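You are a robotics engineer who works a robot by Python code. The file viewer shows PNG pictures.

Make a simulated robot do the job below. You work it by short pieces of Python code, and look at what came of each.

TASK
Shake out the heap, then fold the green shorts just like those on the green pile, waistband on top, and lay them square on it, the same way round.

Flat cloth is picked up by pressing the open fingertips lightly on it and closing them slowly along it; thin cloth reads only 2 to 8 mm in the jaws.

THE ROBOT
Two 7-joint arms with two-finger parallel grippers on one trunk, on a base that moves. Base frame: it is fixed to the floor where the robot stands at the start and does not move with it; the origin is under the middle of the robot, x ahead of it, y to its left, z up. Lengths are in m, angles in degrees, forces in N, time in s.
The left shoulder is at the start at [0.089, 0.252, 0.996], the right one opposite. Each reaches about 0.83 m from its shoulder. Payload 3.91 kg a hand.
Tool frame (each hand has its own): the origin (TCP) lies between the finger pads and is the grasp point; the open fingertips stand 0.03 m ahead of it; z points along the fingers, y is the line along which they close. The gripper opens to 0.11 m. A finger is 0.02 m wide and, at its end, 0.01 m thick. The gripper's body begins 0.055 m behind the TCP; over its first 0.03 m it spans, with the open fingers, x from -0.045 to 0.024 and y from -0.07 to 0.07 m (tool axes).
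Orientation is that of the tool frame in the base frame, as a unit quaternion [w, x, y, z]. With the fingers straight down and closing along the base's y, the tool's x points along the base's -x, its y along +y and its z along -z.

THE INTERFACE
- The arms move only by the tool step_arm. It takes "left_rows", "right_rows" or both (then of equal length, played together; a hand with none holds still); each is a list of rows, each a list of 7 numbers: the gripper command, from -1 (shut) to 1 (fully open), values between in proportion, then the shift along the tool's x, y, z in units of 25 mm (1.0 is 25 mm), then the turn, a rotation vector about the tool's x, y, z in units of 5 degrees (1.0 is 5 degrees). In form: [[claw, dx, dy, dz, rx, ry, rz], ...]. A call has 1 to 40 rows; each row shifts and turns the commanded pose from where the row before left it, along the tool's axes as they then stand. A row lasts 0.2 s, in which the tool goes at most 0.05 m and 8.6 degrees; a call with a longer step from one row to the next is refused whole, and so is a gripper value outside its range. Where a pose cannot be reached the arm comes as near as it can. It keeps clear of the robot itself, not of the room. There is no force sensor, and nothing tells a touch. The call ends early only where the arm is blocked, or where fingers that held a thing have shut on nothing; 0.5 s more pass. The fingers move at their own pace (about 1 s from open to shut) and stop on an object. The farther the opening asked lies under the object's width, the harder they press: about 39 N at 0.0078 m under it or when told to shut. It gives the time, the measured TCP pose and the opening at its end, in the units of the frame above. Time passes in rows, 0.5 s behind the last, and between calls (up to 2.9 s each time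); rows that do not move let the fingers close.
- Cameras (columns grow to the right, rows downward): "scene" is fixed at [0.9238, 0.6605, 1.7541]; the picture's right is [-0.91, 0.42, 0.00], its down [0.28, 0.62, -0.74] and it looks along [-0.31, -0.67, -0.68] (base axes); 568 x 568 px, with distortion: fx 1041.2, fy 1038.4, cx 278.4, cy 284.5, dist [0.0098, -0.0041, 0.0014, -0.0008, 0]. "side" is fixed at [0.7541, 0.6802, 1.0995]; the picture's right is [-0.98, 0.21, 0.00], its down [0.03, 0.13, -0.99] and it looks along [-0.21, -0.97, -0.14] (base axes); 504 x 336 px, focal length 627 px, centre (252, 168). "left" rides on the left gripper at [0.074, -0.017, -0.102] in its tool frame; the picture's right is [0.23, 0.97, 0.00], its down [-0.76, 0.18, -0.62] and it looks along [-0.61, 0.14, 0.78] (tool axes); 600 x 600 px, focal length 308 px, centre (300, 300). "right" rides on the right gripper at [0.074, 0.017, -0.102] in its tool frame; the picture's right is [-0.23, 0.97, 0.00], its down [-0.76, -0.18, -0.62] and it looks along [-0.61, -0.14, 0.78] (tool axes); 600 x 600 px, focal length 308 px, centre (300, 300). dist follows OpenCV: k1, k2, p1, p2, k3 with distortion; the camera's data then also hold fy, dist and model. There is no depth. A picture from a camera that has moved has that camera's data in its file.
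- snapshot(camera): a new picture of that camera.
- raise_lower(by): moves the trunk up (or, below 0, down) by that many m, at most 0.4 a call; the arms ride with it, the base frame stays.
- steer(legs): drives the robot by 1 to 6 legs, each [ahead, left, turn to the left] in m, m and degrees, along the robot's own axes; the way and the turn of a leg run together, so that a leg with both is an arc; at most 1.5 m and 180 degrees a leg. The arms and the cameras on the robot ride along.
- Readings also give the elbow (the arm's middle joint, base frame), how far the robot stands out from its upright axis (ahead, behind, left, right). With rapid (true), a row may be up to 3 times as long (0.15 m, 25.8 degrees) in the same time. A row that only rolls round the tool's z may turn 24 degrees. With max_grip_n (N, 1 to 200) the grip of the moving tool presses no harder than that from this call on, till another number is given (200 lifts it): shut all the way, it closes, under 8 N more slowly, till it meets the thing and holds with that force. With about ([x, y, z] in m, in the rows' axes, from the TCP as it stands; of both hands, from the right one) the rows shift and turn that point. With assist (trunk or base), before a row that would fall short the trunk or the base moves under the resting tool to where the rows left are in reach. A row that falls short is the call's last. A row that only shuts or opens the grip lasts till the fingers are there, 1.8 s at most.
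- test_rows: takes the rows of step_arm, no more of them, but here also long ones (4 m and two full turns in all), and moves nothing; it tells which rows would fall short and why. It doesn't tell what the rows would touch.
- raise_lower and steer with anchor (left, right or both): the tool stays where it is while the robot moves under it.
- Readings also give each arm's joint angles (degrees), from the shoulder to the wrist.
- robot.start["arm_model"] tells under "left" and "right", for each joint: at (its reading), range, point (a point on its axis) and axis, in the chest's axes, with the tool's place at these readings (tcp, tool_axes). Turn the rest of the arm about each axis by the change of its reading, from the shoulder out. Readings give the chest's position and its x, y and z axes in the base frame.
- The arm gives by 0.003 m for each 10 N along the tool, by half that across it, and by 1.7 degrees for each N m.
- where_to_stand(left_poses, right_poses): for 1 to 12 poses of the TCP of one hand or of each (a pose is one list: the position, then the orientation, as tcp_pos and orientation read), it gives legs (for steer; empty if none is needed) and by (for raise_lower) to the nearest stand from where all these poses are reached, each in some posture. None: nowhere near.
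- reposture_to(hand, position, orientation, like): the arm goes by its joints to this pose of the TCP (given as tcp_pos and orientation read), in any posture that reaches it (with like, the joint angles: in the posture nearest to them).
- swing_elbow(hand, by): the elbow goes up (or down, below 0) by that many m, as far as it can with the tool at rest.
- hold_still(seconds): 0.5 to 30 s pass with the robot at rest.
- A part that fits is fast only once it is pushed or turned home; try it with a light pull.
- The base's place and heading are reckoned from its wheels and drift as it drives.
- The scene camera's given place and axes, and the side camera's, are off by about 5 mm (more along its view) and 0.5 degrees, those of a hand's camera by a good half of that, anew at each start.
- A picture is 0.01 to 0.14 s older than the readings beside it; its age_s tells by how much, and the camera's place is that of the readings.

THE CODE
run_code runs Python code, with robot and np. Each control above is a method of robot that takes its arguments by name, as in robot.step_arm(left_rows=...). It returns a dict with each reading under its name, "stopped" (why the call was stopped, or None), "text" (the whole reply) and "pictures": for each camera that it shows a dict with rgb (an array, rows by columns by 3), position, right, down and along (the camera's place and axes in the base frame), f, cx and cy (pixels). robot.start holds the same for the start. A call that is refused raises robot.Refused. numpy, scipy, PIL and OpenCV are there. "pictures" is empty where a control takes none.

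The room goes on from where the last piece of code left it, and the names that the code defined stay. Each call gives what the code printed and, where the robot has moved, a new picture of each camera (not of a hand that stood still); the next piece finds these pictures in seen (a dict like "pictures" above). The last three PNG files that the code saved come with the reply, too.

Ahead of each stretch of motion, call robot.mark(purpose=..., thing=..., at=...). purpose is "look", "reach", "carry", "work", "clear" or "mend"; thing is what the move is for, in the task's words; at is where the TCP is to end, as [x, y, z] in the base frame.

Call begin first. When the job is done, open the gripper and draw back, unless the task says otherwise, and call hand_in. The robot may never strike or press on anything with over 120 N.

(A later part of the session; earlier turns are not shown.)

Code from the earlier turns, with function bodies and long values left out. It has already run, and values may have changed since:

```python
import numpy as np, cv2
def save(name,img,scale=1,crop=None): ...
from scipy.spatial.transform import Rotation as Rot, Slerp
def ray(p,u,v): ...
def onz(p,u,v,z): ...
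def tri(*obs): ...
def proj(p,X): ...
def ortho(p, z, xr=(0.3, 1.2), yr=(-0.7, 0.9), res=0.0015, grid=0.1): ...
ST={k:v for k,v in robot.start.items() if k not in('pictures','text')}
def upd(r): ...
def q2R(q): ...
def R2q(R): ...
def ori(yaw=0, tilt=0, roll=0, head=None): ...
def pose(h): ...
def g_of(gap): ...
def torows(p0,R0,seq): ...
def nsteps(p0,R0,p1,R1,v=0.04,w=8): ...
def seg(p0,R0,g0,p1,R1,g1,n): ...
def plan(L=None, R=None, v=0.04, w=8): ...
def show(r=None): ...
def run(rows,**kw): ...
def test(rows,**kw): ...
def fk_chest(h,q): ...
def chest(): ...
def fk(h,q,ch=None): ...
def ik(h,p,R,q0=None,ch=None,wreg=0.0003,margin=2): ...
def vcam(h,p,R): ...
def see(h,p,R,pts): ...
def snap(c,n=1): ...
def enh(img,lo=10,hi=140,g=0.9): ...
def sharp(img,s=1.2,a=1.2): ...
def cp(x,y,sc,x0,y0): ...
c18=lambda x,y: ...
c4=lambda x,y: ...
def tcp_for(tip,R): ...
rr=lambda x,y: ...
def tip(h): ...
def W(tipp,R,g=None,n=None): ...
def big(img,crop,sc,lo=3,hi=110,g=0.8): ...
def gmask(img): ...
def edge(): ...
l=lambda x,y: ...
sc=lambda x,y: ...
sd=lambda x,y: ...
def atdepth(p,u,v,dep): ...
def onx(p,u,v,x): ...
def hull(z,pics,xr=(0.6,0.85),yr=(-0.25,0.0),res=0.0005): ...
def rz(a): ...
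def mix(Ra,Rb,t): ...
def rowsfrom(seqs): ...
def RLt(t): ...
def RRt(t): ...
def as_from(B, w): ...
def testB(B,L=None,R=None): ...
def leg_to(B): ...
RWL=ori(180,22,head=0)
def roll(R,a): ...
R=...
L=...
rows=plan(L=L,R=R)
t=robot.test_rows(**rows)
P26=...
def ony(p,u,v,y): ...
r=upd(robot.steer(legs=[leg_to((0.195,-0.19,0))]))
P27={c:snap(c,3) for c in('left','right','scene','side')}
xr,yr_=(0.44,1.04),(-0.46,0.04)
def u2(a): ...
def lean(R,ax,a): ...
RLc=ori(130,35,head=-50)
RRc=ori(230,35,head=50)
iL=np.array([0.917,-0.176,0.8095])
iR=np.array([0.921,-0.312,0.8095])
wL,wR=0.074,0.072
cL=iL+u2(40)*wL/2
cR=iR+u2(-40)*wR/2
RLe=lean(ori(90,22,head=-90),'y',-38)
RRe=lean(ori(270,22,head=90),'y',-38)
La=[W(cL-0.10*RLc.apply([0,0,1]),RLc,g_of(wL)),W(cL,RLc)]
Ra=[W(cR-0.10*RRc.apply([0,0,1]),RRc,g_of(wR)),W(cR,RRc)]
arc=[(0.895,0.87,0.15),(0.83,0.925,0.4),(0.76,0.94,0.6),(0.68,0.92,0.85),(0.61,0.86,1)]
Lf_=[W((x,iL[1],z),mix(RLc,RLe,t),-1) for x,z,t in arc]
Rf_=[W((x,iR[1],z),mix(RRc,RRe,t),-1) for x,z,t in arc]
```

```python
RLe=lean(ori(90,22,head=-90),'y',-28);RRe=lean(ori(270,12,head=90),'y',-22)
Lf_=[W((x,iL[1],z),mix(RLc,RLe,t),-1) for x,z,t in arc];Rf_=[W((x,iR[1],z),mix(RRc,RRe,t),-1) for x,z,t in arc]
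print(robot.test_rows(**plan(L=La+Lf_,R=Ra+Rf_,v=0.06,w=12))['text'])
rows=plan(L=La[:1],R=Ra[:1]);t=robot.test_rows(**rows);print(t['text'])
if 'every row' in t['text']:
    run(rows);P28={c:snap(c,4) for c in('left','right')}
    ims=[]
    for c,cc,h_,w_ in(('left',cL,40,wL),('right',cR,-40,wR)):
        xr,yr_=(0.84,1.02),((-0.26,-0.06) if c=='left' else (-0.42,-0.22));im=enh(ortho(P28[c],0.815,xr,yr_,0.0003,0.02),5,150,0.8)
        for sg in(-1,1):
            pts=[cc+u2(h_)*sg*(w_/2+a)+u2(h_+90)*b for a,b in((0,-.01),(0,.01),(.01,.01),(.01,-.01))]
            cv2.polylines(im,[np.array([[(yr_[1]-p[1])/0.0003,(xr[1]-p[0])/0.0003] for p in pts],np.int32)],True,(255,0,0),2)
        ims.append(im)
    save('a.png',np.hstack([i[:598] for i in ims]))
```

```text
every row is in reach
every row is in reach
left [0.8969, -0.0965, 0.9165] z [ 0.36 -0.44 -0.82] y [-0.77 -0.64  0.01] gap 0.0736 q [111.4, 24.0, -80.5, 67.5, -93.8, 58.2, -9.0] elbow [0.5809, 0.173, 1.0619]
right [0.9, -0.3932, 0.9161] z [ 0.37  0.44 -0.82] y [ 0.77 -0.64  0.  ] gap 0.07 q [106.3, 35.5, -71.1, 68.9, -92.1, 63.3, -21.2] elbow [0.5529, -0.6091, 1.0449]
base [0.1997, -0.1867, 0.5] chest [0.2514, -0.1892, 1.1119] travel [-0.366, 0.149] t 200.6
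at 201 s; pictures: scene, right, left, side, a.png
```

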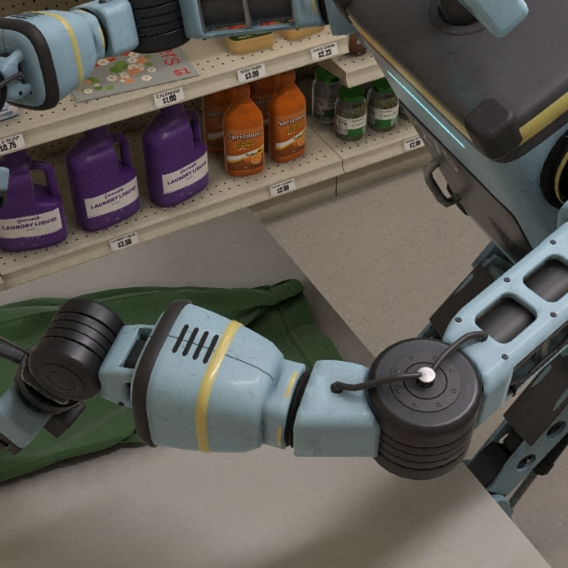

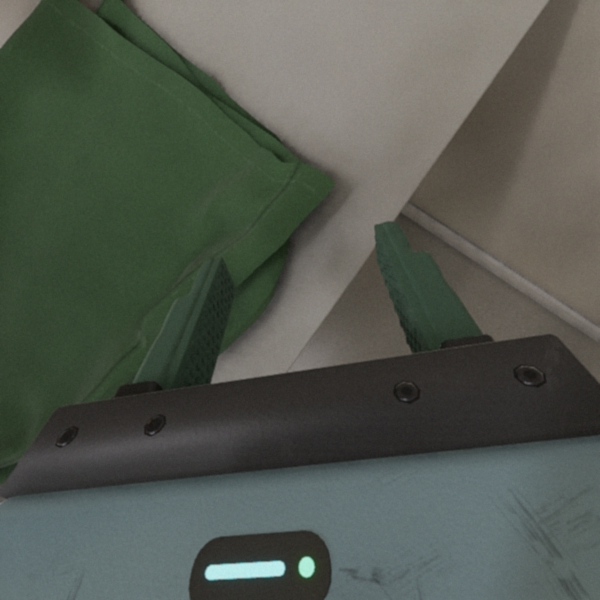

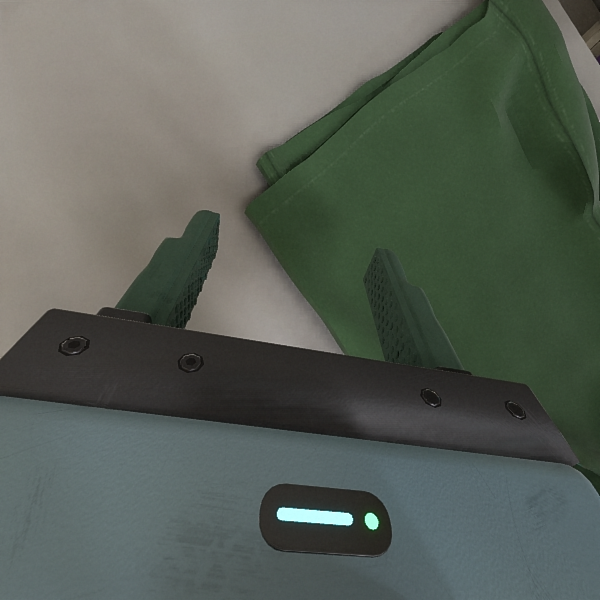

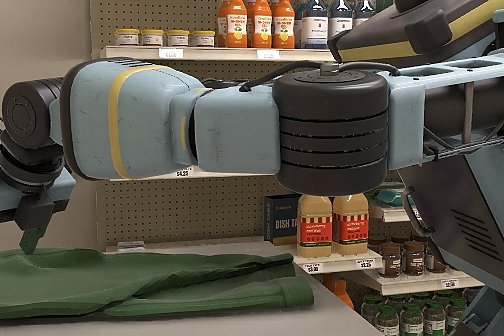

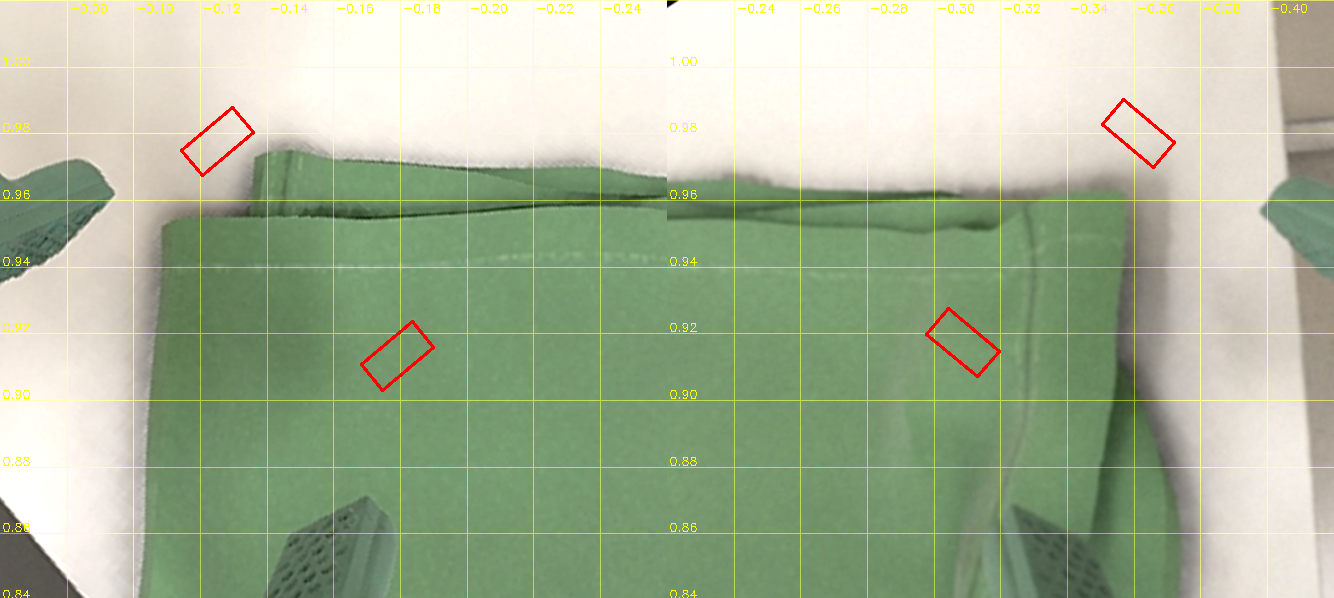

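```python
def dip(R,h,a):
    # lower the finger that lies toward heading h
    return Rot.from_rotvec(u2(h+90)*np.radians(a))*R
RLd=dip(RLc,40,4);RRd=dip(RRc,-40,4)
iL=np.array([0.929,-0.182,0.812]);iR=np.array([0.922,-0.309,0.812]);wL,wR=0.074,0.070
dL=Rot.from_rotvec(u2(130)*np.radians(4)).apply(u2(40));dR=Rot.from_rotvec(u2(50)*np.radians(4)).apply(u2(-40));print(dL,dR)
cL=iL+dL*wL/2;cR=iR+dR*wR/2
L=[W(cL+[0,0,0.025],RLd,g_of(wL)),W(cL,RLd,None,2)];R=[W(cR+[0,0,0.025],RRd,g_of(wR)),W(cR,RRd,None,2)]
L2=[W(iL+dL*0.004,RLd,-1,9),(None,None,-1,1)];R2=[W(iR+dR*0.004,RRd,-1,9),(None,None,-1,1)]
t=robot.test_rows(**plan(L=L+L2,R=R+R2));print(t['text'])
if 'every row' in t['text']:
    run(plan(L=L,R=R));print(cL,tip('left'),cR,tip('right'))
    run(plan(L=L2,R=R2));print(tip('left'),tip('right'))
```

```text
[ 0.7642  0.6412 -0.0698] [ 0.7642 -0.6412 -0.0698]
every row is in reach
left [0.9483, -0.1433, 0.8384] z [ 0.33 -0.47 -0.82] y [-0.76 -0.64  0.06] gap 0.0732 q [106.6, 0.5, -75.7, 24.2, -86.0, 54.9, -34.1] elbow [0.595, 0.0388, 1.0351]
right [0.938, -0.3456, 0.8354] z [ 0.33  0.48 -0.81] y [ 0.77 -0.64 -0.07] gap 0.07 q [102.1, 19.6, -70.2, 43.5, -88.9, 58.6, -33.9] elbow [0.5819, -0.5239, 1.0148]
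base [0.1996, -0.1866, 0.5] chest [0.2505, -0.1885, 1.1123] travel [-0.366, 0.149] t 202.1
[ 0.9573 -0.1583  0.8094] [ 0.9583 -0.1575  0.8139] [ 0.9487 -0.3314  0.8096] [ 0.9479 -0.3313  0.811 ]
left [0.9237, -0.1642, 0.8385] z [ 0.33 -0.49 -0.81] y [-0.76 -0.64  0.07] gap 0.0044 q [105.3, 7.1, -79.4, 42.6, -90.6, 52.3, -19.8] elbow [0.593, 0.077, 1.0249]
right [0.917, -0.3267, 0.8365] z [ 0.32  0.47 -0.82] y [ 0.76 -0.64 -0.07] gap 0.008 q [101.3, 23.0, -72.4, 54.6, -92.2, 57.6, -24.3] elbow [0.576, -0.5429, 1.0109]
base [0.1997, -0.1866, 0.5] chest [0.2514, -0.1884, 1.1121] travel [-0.366, 0.149] t 204.3
[ 0.9337 -0.1788  0.8142] [ 0.9267 -0.3126  0.8118]
at 204 s; pictures: scene, right, left, side
```

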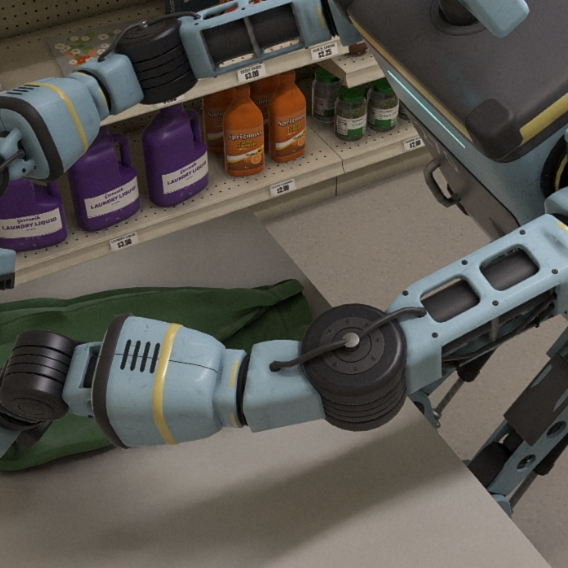

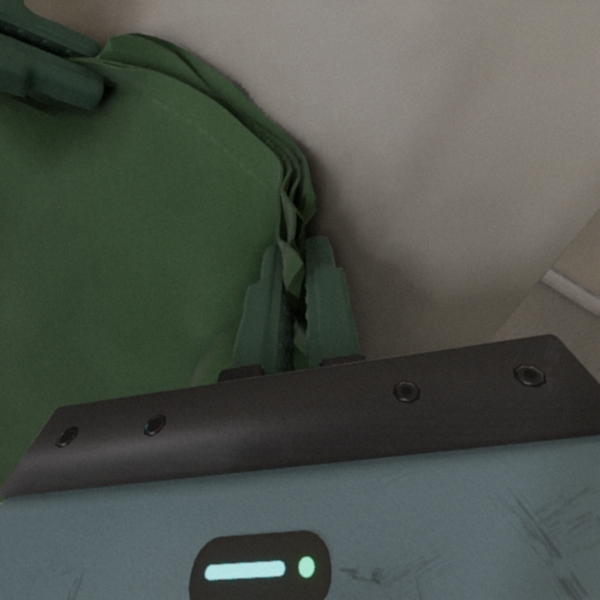

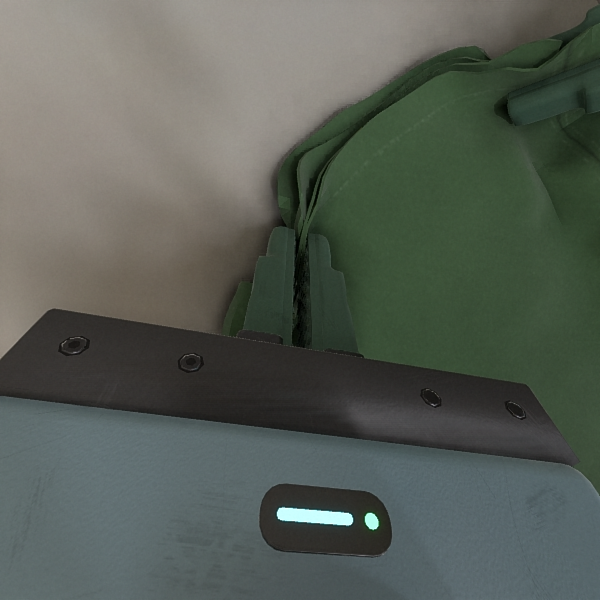

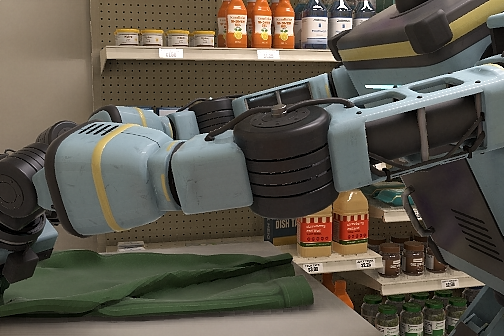

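```python
P29={c:snap(c,3) for c in('left','right')}
tl,tr=tip('left'),tip('right')
arc=[(0.905,0.87,0.15),(0.835,0.93,0.4),(0.76,0.945,0.6),(0.68,0.925,0.85),(0.61,0.865,1)]
Lf_=[W((x+0.004,tl[1],z),mix(RLd,RLe,t),-1) for x,z,t in arc];Rf_=[W((x-0.003,tr[1],z),mix(RRd,RRe,t),-1) for x,z,t in arc]
robot.mark(purpose='work',thing='green shorts (cross fold, hems to the waistband)',at=Rf_[-1][0].tolist())
run(plan(L=Lf_[:2],R=Rf_[:2],v=0.03))
save('a.png',np.hstack([big(P29['left']['rgb'],(200,100,400,340),3,3,100),big(P29['right']['rgb'],(180,100,380,340),3,3,100)]))
```

```text
left [0.8281, -0.1678, 0.9486] z [ 0.35 -0.41 -0.84] y [-0.89 -0.42 -0.17] gap 0.0044 q [117.6, 22.5, -85.6, 84.0, -99.2, 61.2, -4.9] elbow [0.587, 0.1649, 1.091]
right [0.8222, -0.3234, 0.9551] z [ 0.32  0.38 -0.87] y [ 0.89 -0.43  0.14] gap 0.0072 q [112.6, 37.3, -76.3, 90.6, -97.1, 69.9, -13.7] elbow [0.553, -0.617, 1.0729]
base [0.1997, -0.1866, 0.5] chest [0.2525, -0.1887, 1.1107] travel [-0.366, 0.149] t 206.1
at 206 s; pictures: scene, right, left, side, a.png
```

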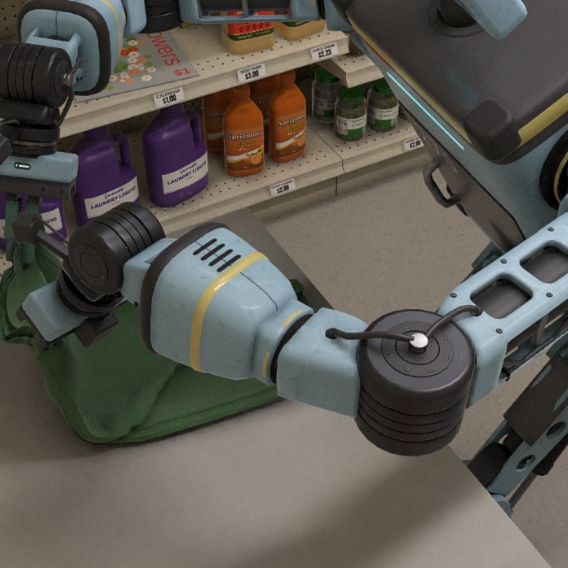

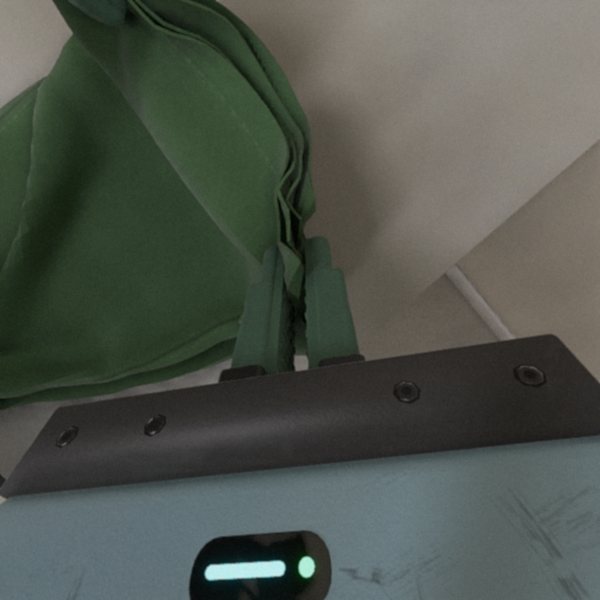

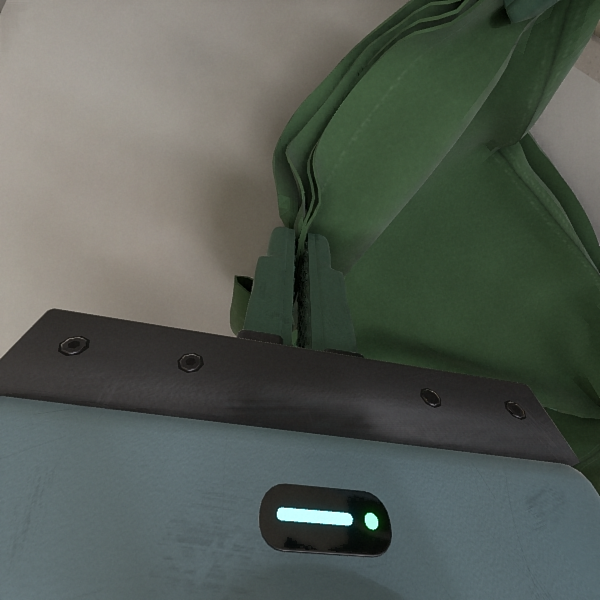

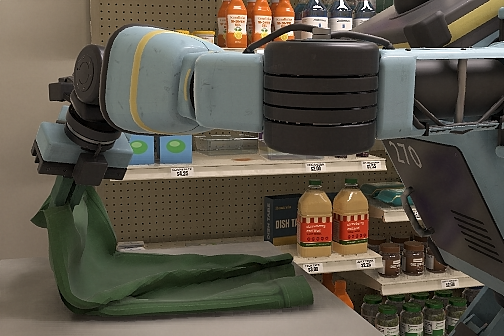

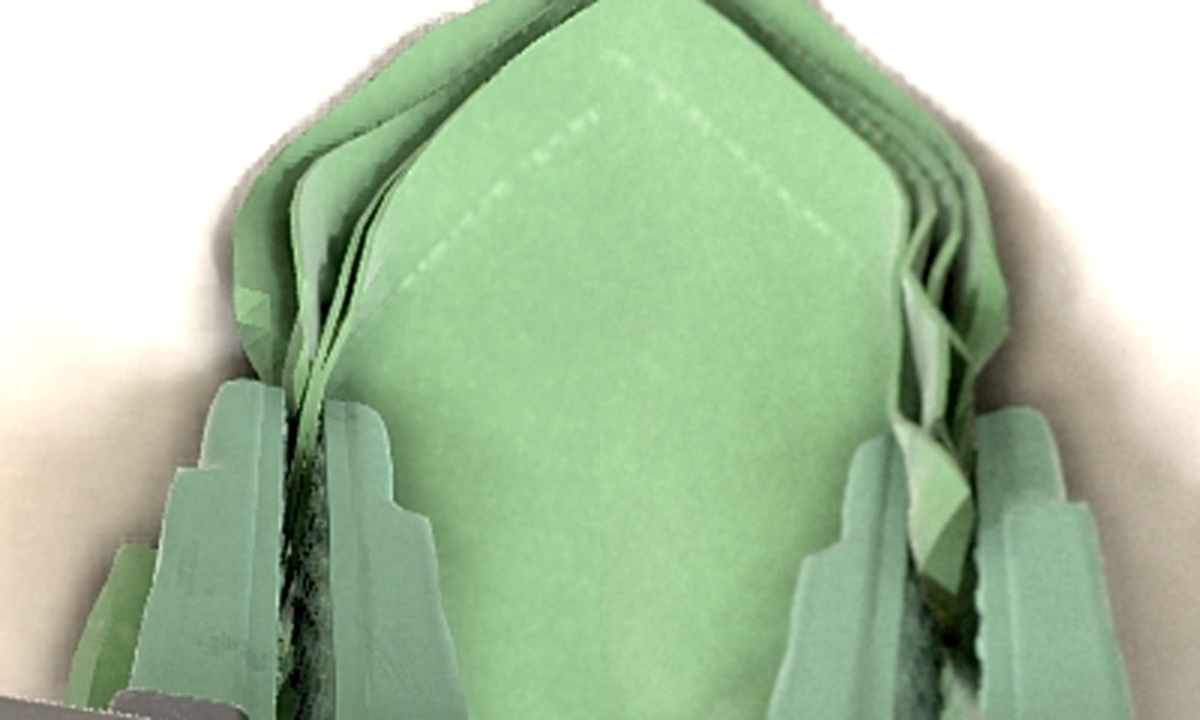

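```python
run(plan(L=Lf_[2:4]+[W((0.632,tl[1],0.885),RLe)],R=Rf_[2:4]+[W((0.625,tr[1],0.885),RRe)],v=0.03))
P30={c:snap(c,3) for c in('left','right','scene','side')}
xr,yr_=(0.44,0.90),(-0.46,0.04)
save('a.png',np.hstack([enh(ortho(P30[c],z,xr,yr_,0.0008,0.05),5,150,0.8) for c,z in(('left',0.825),('right',0.825))]))
```

```text
left [0.6192, -0.1664, 0.9101] z [ 0.43 -0.38 -0.82] y [-0.88  0.   -0.47] gap 0.0044 q [117.9, 31.2, -95.7, 132.6, -127.8, 70.0, 12.5] elbow [0.5681, 0.212, 1.0891]
right [0.6147, -0.3192, 0.9124] z [ 0.36  0.22 -0.91] y [ 0.93 -0.    0.37] gap 0.0072 q [111.9, 48.1, -85.4, 138.0, -116.0, 80.3, -1.3] elbow [0.5151, -0.667, 1.0711]
base [0.1997, -0.1866, 0.5] chest [0.2525, -0.1886, 1.1115] travel [-0.366, 0.149] t 208.5
at 209 s; pictures: scene, right, left, side, a.png
```

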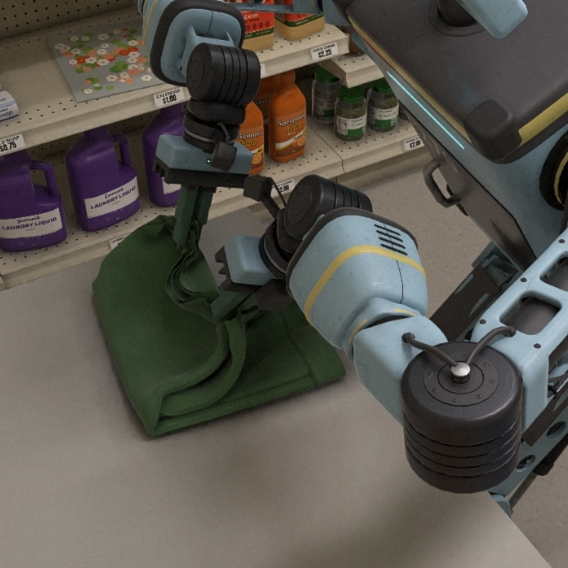

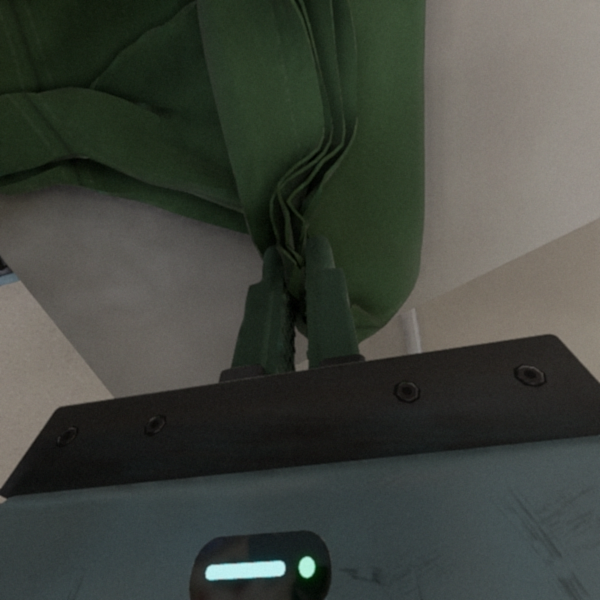

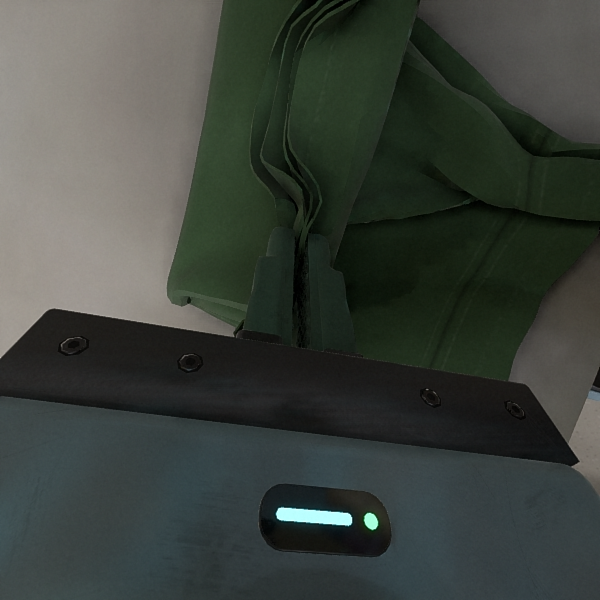

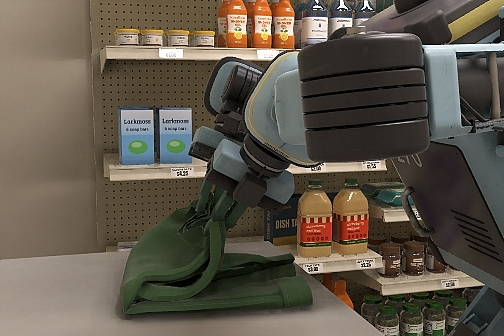

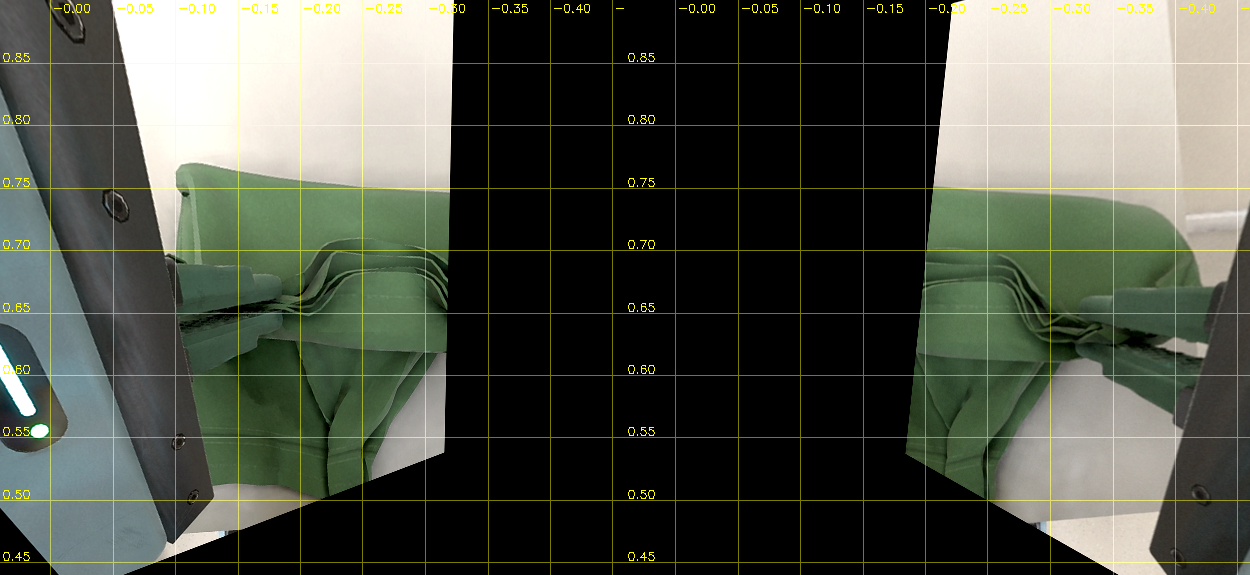

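```python
RLg=lean(ori(90,18,head=-90),'y',-34);RRg=lean(ori(270,8,head=90),'y',-24)
L=[W((0.624,tl[1],0.853),RLg,None,2),W((0.606,tl[1],0.856),RLg,g_of(0.04),2),W((0.582,tl[1],0.882),lean(RLg,'y',10),None,2),((0.60,-0.15,1.04),ori(130,18,head=-20),g_of(0.07))]
R=[W((0.619,tr[1],0.850),RRg,None,2),W((0.602,tr[1],0.853),RRg,g_of(0.04),2),W((0.578,tr[1],0.878),lean(RRg,'y',12),None,2),((0.62,-0.36,1.06),ori(215,18,head=10),g_of(0.07))]
rows=plan(L=L,R=R);t=robot.test_rows(**rows);print(t['text'])
if 'every row' in t['text']:
    run(plan(L=L[:1],R=R[:1]))
    robot.mark(purpose='clear',thing='green shorts',at=[0.62,-0.36,1.06])
    run(plan(L=L[1:],R=R[1:]))
    P31={c:snap(c,3) for c in('left','right','scene','side')}
    xr,yr_=(0.44,0.90),(-0.46,0.04)
    save('a.png',np.hstack([enh(ortho(P31[c],z,xr,yr_,0.0008,0.05),5,150,0.8) for c,z in(('left',0.835),('right',0.835))]))
    save('b.png',big(P31['side']['rgb'],(100,210,340,336),4.5,5,100,0.8))
```

```text
every row is in reach
left [0.6082, -0.1698, 0.8762] z [ 0.53 -0.31 -0.79] y [-0.83  0.   -0.56] gap 0.0044 q [114.1, 26.5, -100.9, 134.3, -141.1, 78.3, 19.2] elbow [0.5771, 0.1871, 1.0651]
right [0.6071, -0.3165, 0.8777] z [ 0.41  0.13 -0.9 ] y [0.91 0.   0.41] gap 0.0072 q [109.7, 44.2, -91.3, 138.9, -125.6, 84.5, 4.5] elbow [0.527, -0.6501, 1.0549]
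base [0.1997, -0.1866, 0.5] chest [0.2523, -0.1884, 1.1108] travel [-0.366, 0.149] t 209.6
left [0.6001, -0.1497, 1.0401] z [ 0.29 -0.1  -0.95] y [-0.74 -0.65 -0.16] gap 0.0704 q [129.4, 23.4, -76.4, 123.2, -90.7, 96.7, 49.4] elbow [0.579, 0.1711, 1.1619]
right [0.6198, -0.3609, 1.0597] z [ 0.3   0.05 -0.95] y [ 0.55 -0.82  0.13] gap 0.0704 q [128.6, 46.8, -71.3, 128.9, -86.2, 100.2, 47.5] elbow [0.5161, -0.6628, 1.1499]
base [0.1997, -0.1866, 0.5] chest [0.2523, -0.1883, 1.1113] travel [-0.366, 0.149] t 212.3
at 212 s; pictures: scene, right, left, side, a.png, b.png
```

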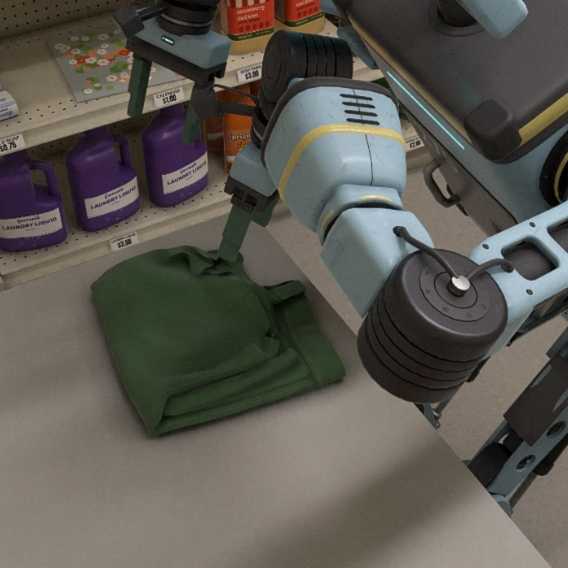

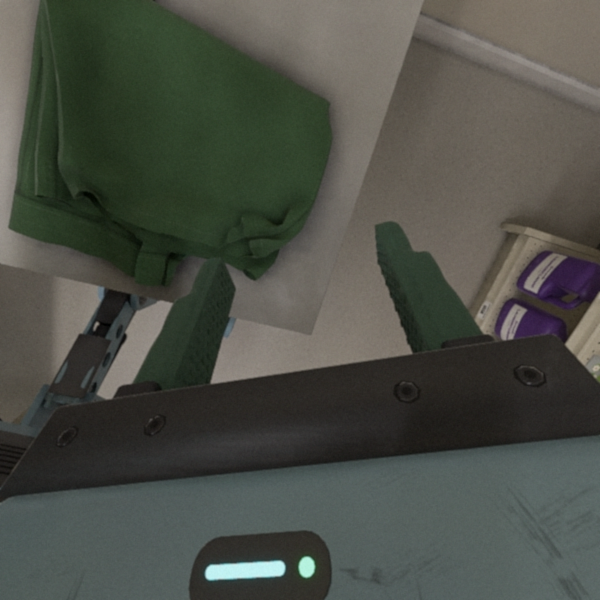

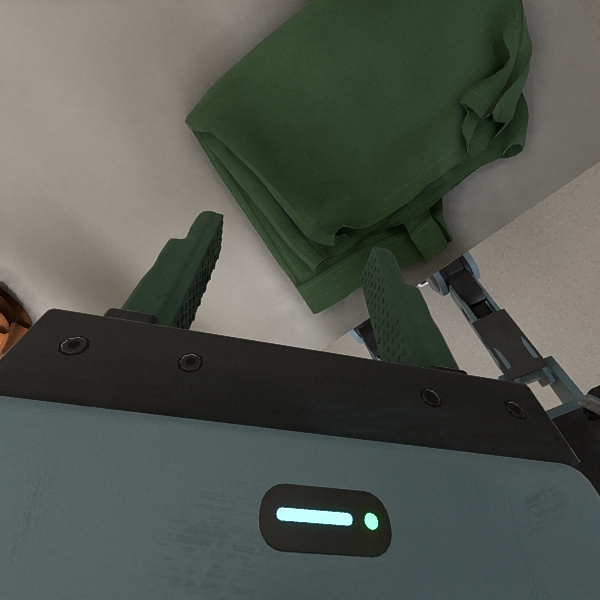

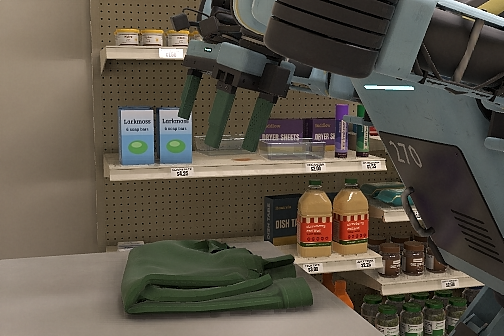

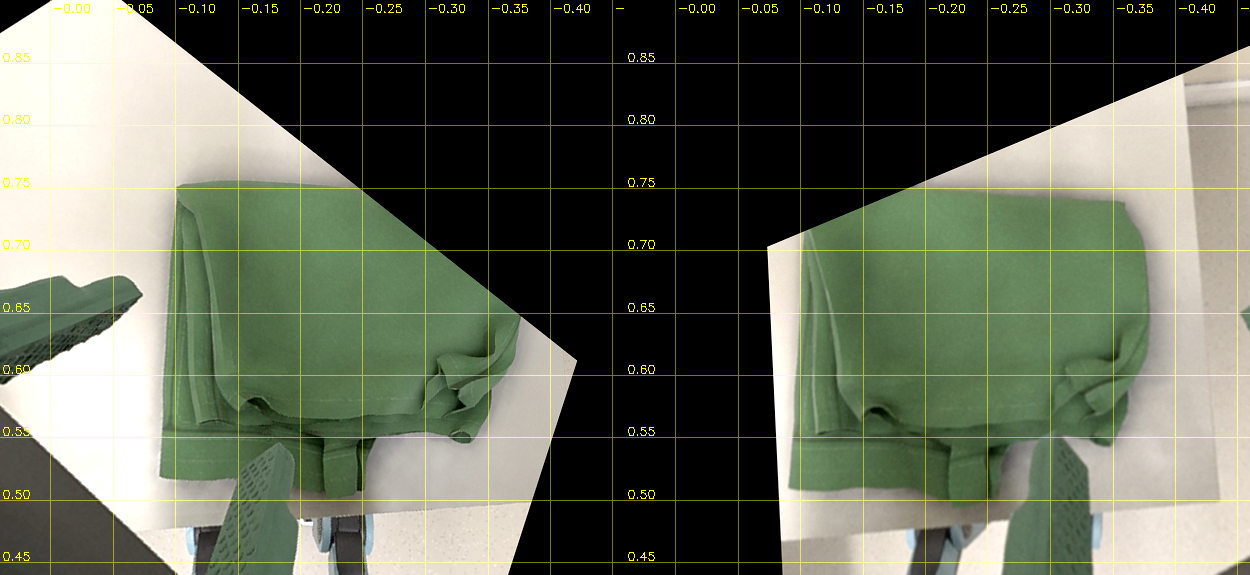

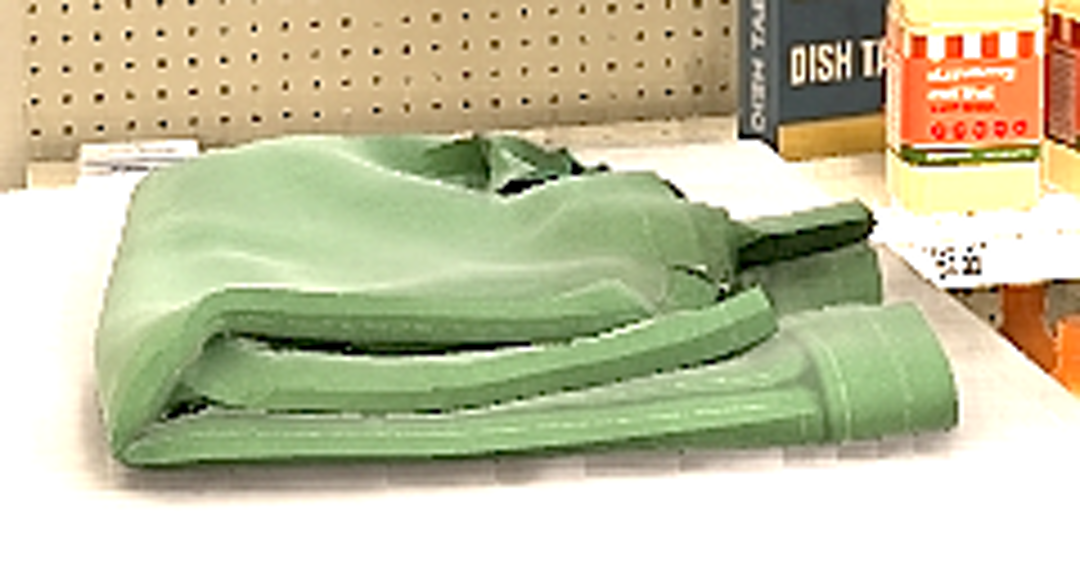

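```python
def RP(ly,lx,yaw=90): return lean(lean(ori(yaw),'x',ly),'y',-lx)   # ly: fingers toward +y, lx: toward +x
print(RP(20,10).apply([0,0,1]))
Rp=RP(0,-9)
Lp=[W((0.74,-0.225,0.93),Rp),W((0.74,-0.225,0.815),Rp),W((0.70,-0.225,0.86),RP(0,0)),W((0.64,-0.21,1.09),RP(0,20))]
print(robot.test_rows(**plan(L=Lp,R=[((0.60,-0.45,1.06),ori(190,20,head=0),None)]+[(None,None,None)]*3,v=0.06,w=12))['text'])
q=None
for w in Lp: q,e,a=ik('left',w[0],w[1],q);print(q,e,a)
Ld=[W((0.78,0.45,1.12),RP(12,25)),W((0.80,0.80,1.07),RP(20,32)),W((0.62,0.80,0.91),RP(22,18)),W((0.52,0.80,0.85),RP(24,8))]
for B in[(0.30,0.02,0),(0.30,0.02,15),(0.27,0.05,10)]:
    testB(B,L=Ld)
    q=None
    for w in Ld:
        w2=as_from(B,w);q,e,a=ik('left',w2[0],w2[1],q);pts=fk('left',q)[2];b=ST['robot x, y, heading']
        print('     elbow,wrist',[(rz(B[2]-b[2]).apply(p-np.array([b[0],b[1],0]))+np.array([B[0],B[1],0])).round(3) for p in(pts[3],pts[5])])
```

```text
[ 0.1632  0.342  -0.9254]
every row is in reach
[119.7  -1.5 -80.6  60.  -86.6 102.4 -27.6] 0.0 0.0
[109.9  -1.5 -86.3  59.1 -92.6  92.8 -29.8] 0.0 0.0
[113.4   5.4 -85.5  82.9 -96.7  93.1 -13.2] 0.0 0.0
[136.5   8.2 -72.4 102.4 -89.4 107.3   3.6] 0.0 0.0
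(0.3, 0.02, 0) 16 every row is in reach
   left [139.1  72.1 -72.8 112.5 -96.7 109.3 -52. ] 0.0 0.0
   left [ 133.7   83.2  -77.7   64.2 -108.9   78.  -106. ] 0.0 0.0
   left [ 127.6  112.   -93.8   92.9 -108.9   70.4 -103.1] 0.0 0.0
   left [ 123.3  122.1 -100.2   99.4 -113.9   68.  -105.2] 0.0 0.0
     elbow,wrist [array([0.492, 0.577, 1.153]), array([0.689, 0.404, 1.315])]
     elbow,wrist [array([0.437, 0.596, 1.124]), array([0.691, 0.725, 1.245])]
     elbow,wrist [array([0.277, 0.59 , 1.086]), array([0.557, 0.717, 1.104])]
     elbow,wrist [array([0.221, 0.568, 1.087]), array([0.492, 0.711, 1.049])]
(0.3, 0.02, 15) 14 every row is in reach
   left [139.1  49.8 -78.6 100.  -97.5 100.5 -54.4] 0.0 0.0
   left [ 132.2   56.7  -81.8   49.3 -104.5   72.2 -107. ] 0.0 0.0
   left [ 121.6   86.7  -91.6   87.  -108.1   68.5  -97.5] 0.0 0.0
   left [ 116.8   97.   -96.4   96.1 -113.3   68.   -97.8] 0.0 0.0
     elbow,wrist [array([0.458, 0.564, 1.186]), array([0.689, 0.404, 1.315])]
     elbow,wrist [array([0.432, 0.584, 1.151]), array([0.69 , 0.725, 1.245])]
     elbow,wrist [array([0.267, 0.612, 1.102]), array([0.557, 0.718, 1.104])]
     elbow,wrist [array([0.208, 0.6  , 1.099]), array([0.492, 0.71 , 1.049])]
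(0.27, 0.05, 10) 15 every row is in reach
   left [139.8  50.7 -79.5 100.2 -98.2 102.  -50.8] 0.0 0.0
   left [ 133.3   62.8  -83.3   57.1 -106.6   73.8 -100.5] 0.0 0.0
   left [ 123.4   92.   -93.1   92.8 -110.3   70.6  -92. ] 0.0 0.0
   left [ 118.5  102.4  -98.   101.9 -115.3   70.4  -92.4] 0.0 0.0
     elbow,wrist [array([0.47 , 0.581, 1.187]), array([0.689, 0.404, 1.315])]
     elbow,wrist [array([0.419, 0.616, 1.147]), array([0.691, 0.725, 1.245])]
     elbow,wrist [array([0.258, 0.64 , 1.101]), array([0.557, 0.718, 1.104])]
     elbow,wrist [array([0.198, 0.628, 1.098]), array([0.492, 0.711, 1.049])]
at 212 s; pictures: scene, side
```

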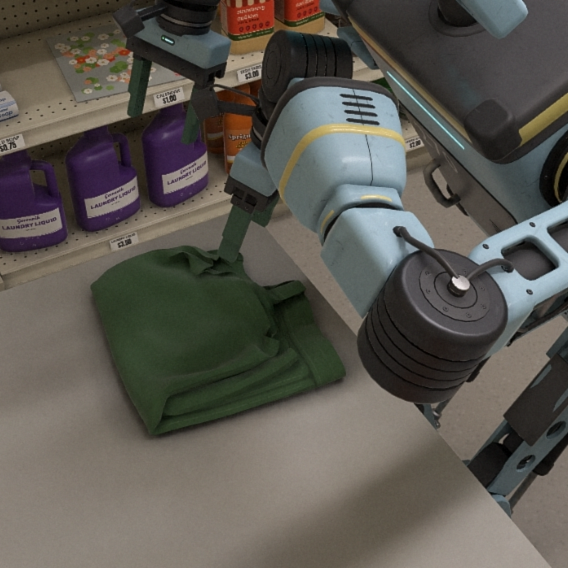

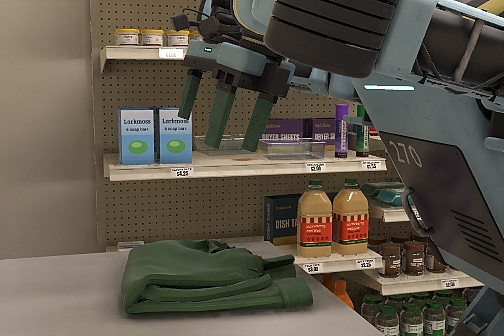

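```python
robot.mark(purpose='reach',thing='green shorts (folded, by the fold)',at=[0.745,-0.225,0.845])
run(plan(L=[W((0.742,-0.222,0.915),Rp,g_of(0.072))],R=[((0.60,-0.46,1.04),ori(215,25,head=35),None)]))
P32={c:snap(c,3) for c in('left','right','scene','side')}
xr,yr_=(0.48,0.86),(-0.42,-0.04)
save('a.png',np.hstack([enh(ortho(P32[c],z,xr,yr_,0.0006,0.05),5,150,0.8) for c,z in(('left',0.83),('right',0.83))]))
```

```text
left [0.7458, -0.2221, 0.9442] z [-0.16 -0.   -0.99] y [-0.99  0.    0.16] gap 0.0704 q [119.5, -0.7, -83.6, 60.6, -85.2, 99.7, -28.0] elbow [0.6011, 0.031, 1.104]
right [0.6004, -0.4596, 1.0404] z [ 0.35  0.24 -0.9 ] y [ 0.58 -0.82  0.  ] gap 0.0704 q [118.7, 75.5, -64.0, 136.7, -83.5, 84.8, 27.7] elbow [0.3819, -0.7559, 1.1131]
base [0.1997, -0.1867, 0.5] chest [0.2524, -0.1884, 1.1112] travel [-0.366, 0.149] t 214.0
at 214 s; pictures: scene, right, left, side, a.png
```

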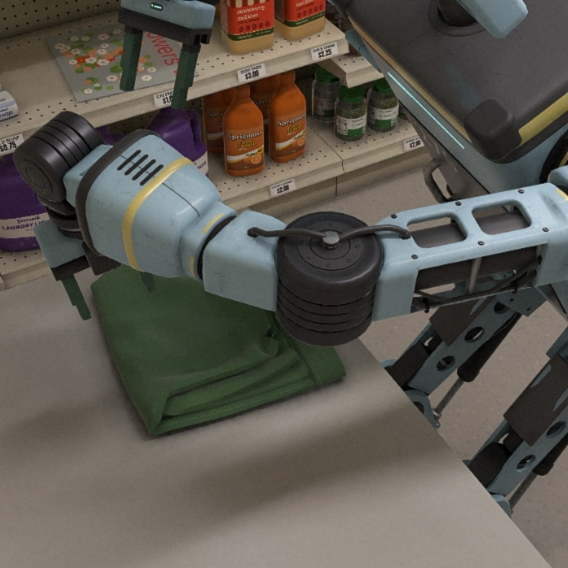

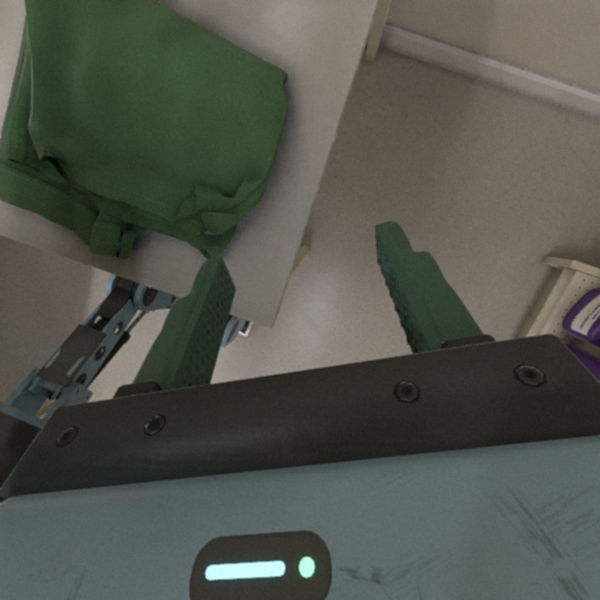

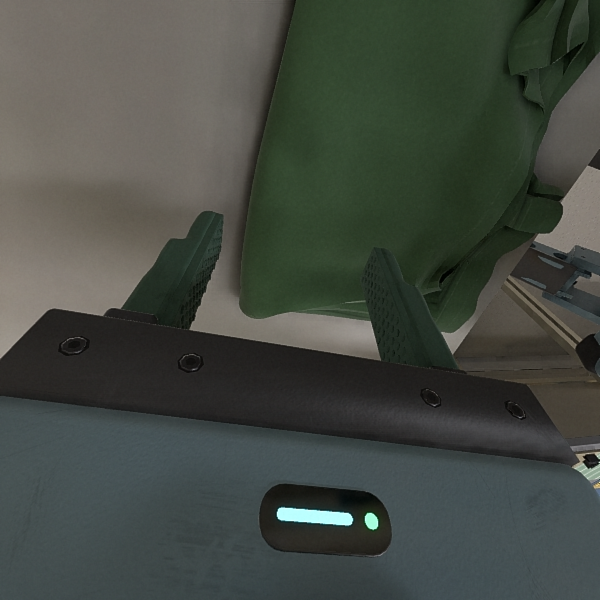

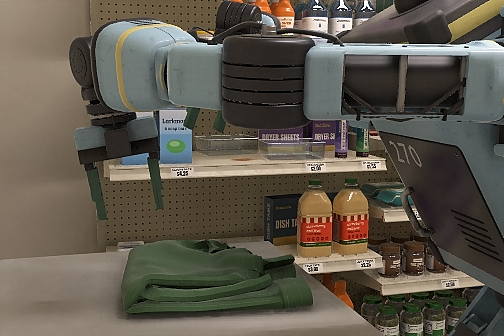

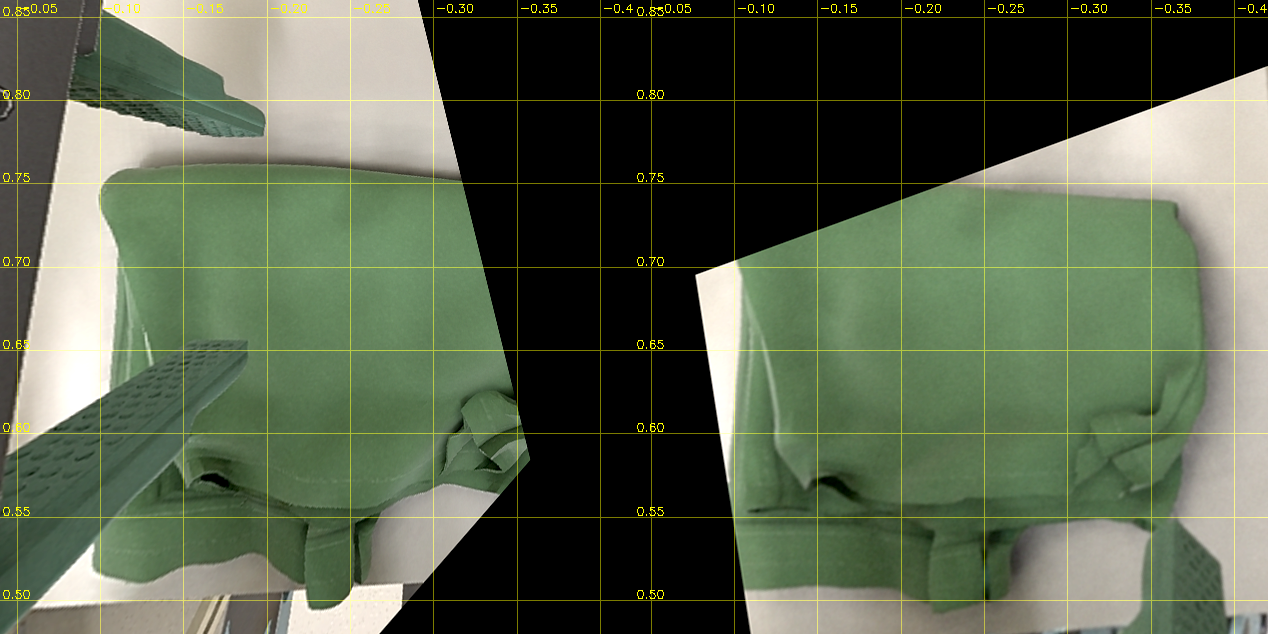

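```python
dP=Rp.apply([0,-1,0]);print(dP)
iP=np.array([0.709,-0.226,0.819]);cP=iP+dP*0.0352
run(plan(L=[W(cP+[0,0,0.03],Rp),W(cP,Rp,None,3)]));print(cP,tip('left'))
run(plan(L=[W(iP+dP*0.008,Rp,-1,9),(None,None,-1,1)]));print(tip('left'))
```

```text
[ 0.9877 -0.     -0.1564]
left [0.7495, -0.2255, 0.843] z [-0.15 -0.   -0.99] y [-0.99 -0.    0.15] gap 0.0704 q [110.9, -2.0, -88.4, 57.5, -90.7, 91.2, -30.7] elbow [0.597, 0.024, 1.0519]
right [0.6004, -0.4599, 1.0398] z [ 0.35  0.24 -0.9 ] y [ 0.58 -0.82  0.  ] gap 0.0704 q [118.6, 75.6, -64.1, 136.8, -83.6, 84.8, 27.8] elbow [0.3819, -0.7559, 1.1131]
base [0.1997, -0.1866, 0.5] chest [0.2525, -0.1885, 1.1112] travel [-0.366, 0.149] t 215.3
[ 0.7438 -0.226   0.8135] [ 0.7449 -0.2256  0.8134]
left [0.7224, -0.2268, 0.8502] z [-0.15  0.   -0.99] y [-0.99  0.    0.15] gap 0.0076 q [111.1, 0.9, -88.4, 66.8, -90.5, 91.8, -24.4] elbow [0.5981, 0.0398, 1.0531]
right [0.6003, -0.4599, 1.0397] z [ 0.35  0.24 -0.9 ] y [ 0.58 -0.82  0.  ] gap 0.0704 q [118.6, 75.6, -64.1, 136.8, -83.6, 84.8, 27.8] elbow [0.3819, -0.7559, 1.1131]
base [0.1998, -0.1866, 0.5] chest [0.2523, -0.1885, 1.1112] travel [-0.366, 0.149] t 217.4
[ 0.7179 -0.2267  0.8205]
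at 217 s; pictures: scene, left, side
```

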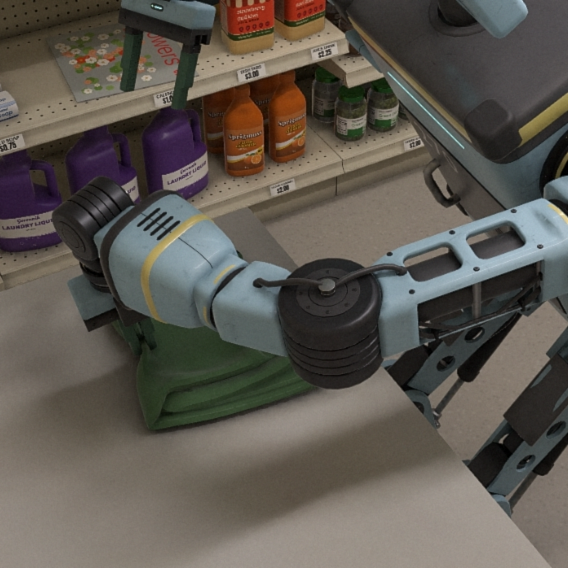

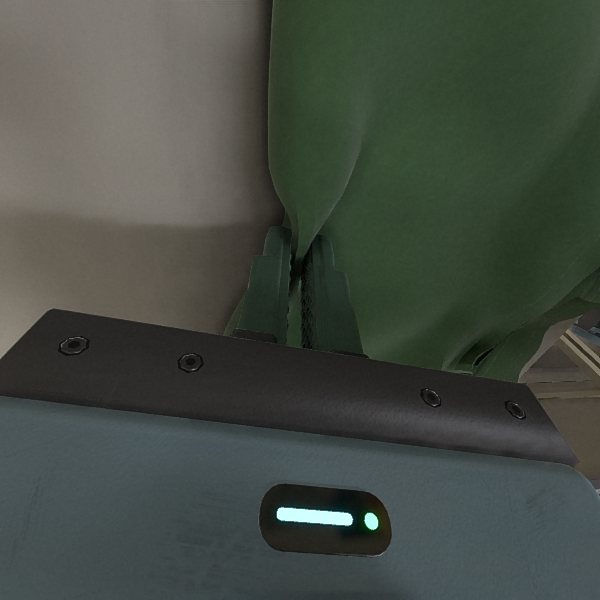

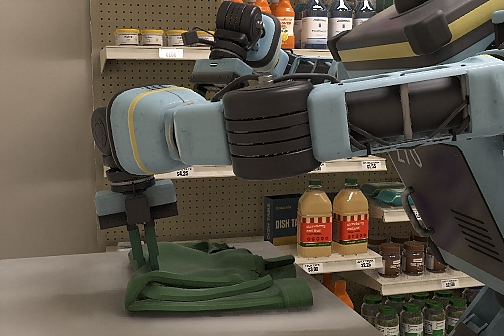

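```python
robot.mark(purpose='carry',thing='green shorts (folded, to the green pile)',at=[0.52,0.79,0.88])
run(plan(L=[W((0.712,-0.226,0.88),RP(0,-4)),W((0.68,-0.226,0.965),RP(0,4))],v=0.025))
P33={c:snap(c,2) for c in('right','side')}
save('a.png',np.hstack([big(P33['side']['rgb'],(100,136,340,336),3,5,100,0.8),big(P33['right']['rgb'],(0,0,300,300),2,5,120,0.8)]))
```

```text
left [0.6786, -0.2255, 0.9931] z [ 0.06 -0.   -1.  ] y [-1.    0.   -0.06] gap 0.0072 q [124.4, 6.3, -81.8, 89.1, -89.0, 98.3, -7.5] elbow [0.601, 0.072, 1.1332]
right [0.6005, -0.4599, 1.0397] z [ 0.35  0.24 -0.9 ] y [ 0.58 -0.82  0.  ] gap 0.0704 q [118.6, 75.6, -64.1, 136.8, -83.6, 84.8, 27.8] elbow [0.3819, -0.7559, 1.1131]
base [0.1997, -0.1866, 0.5] chest [0.2525, -0.1885, 1.1112] travel [-0.366, 0.149] t 219.3
at 220 s; pictures: scene, left, side, a.png
```

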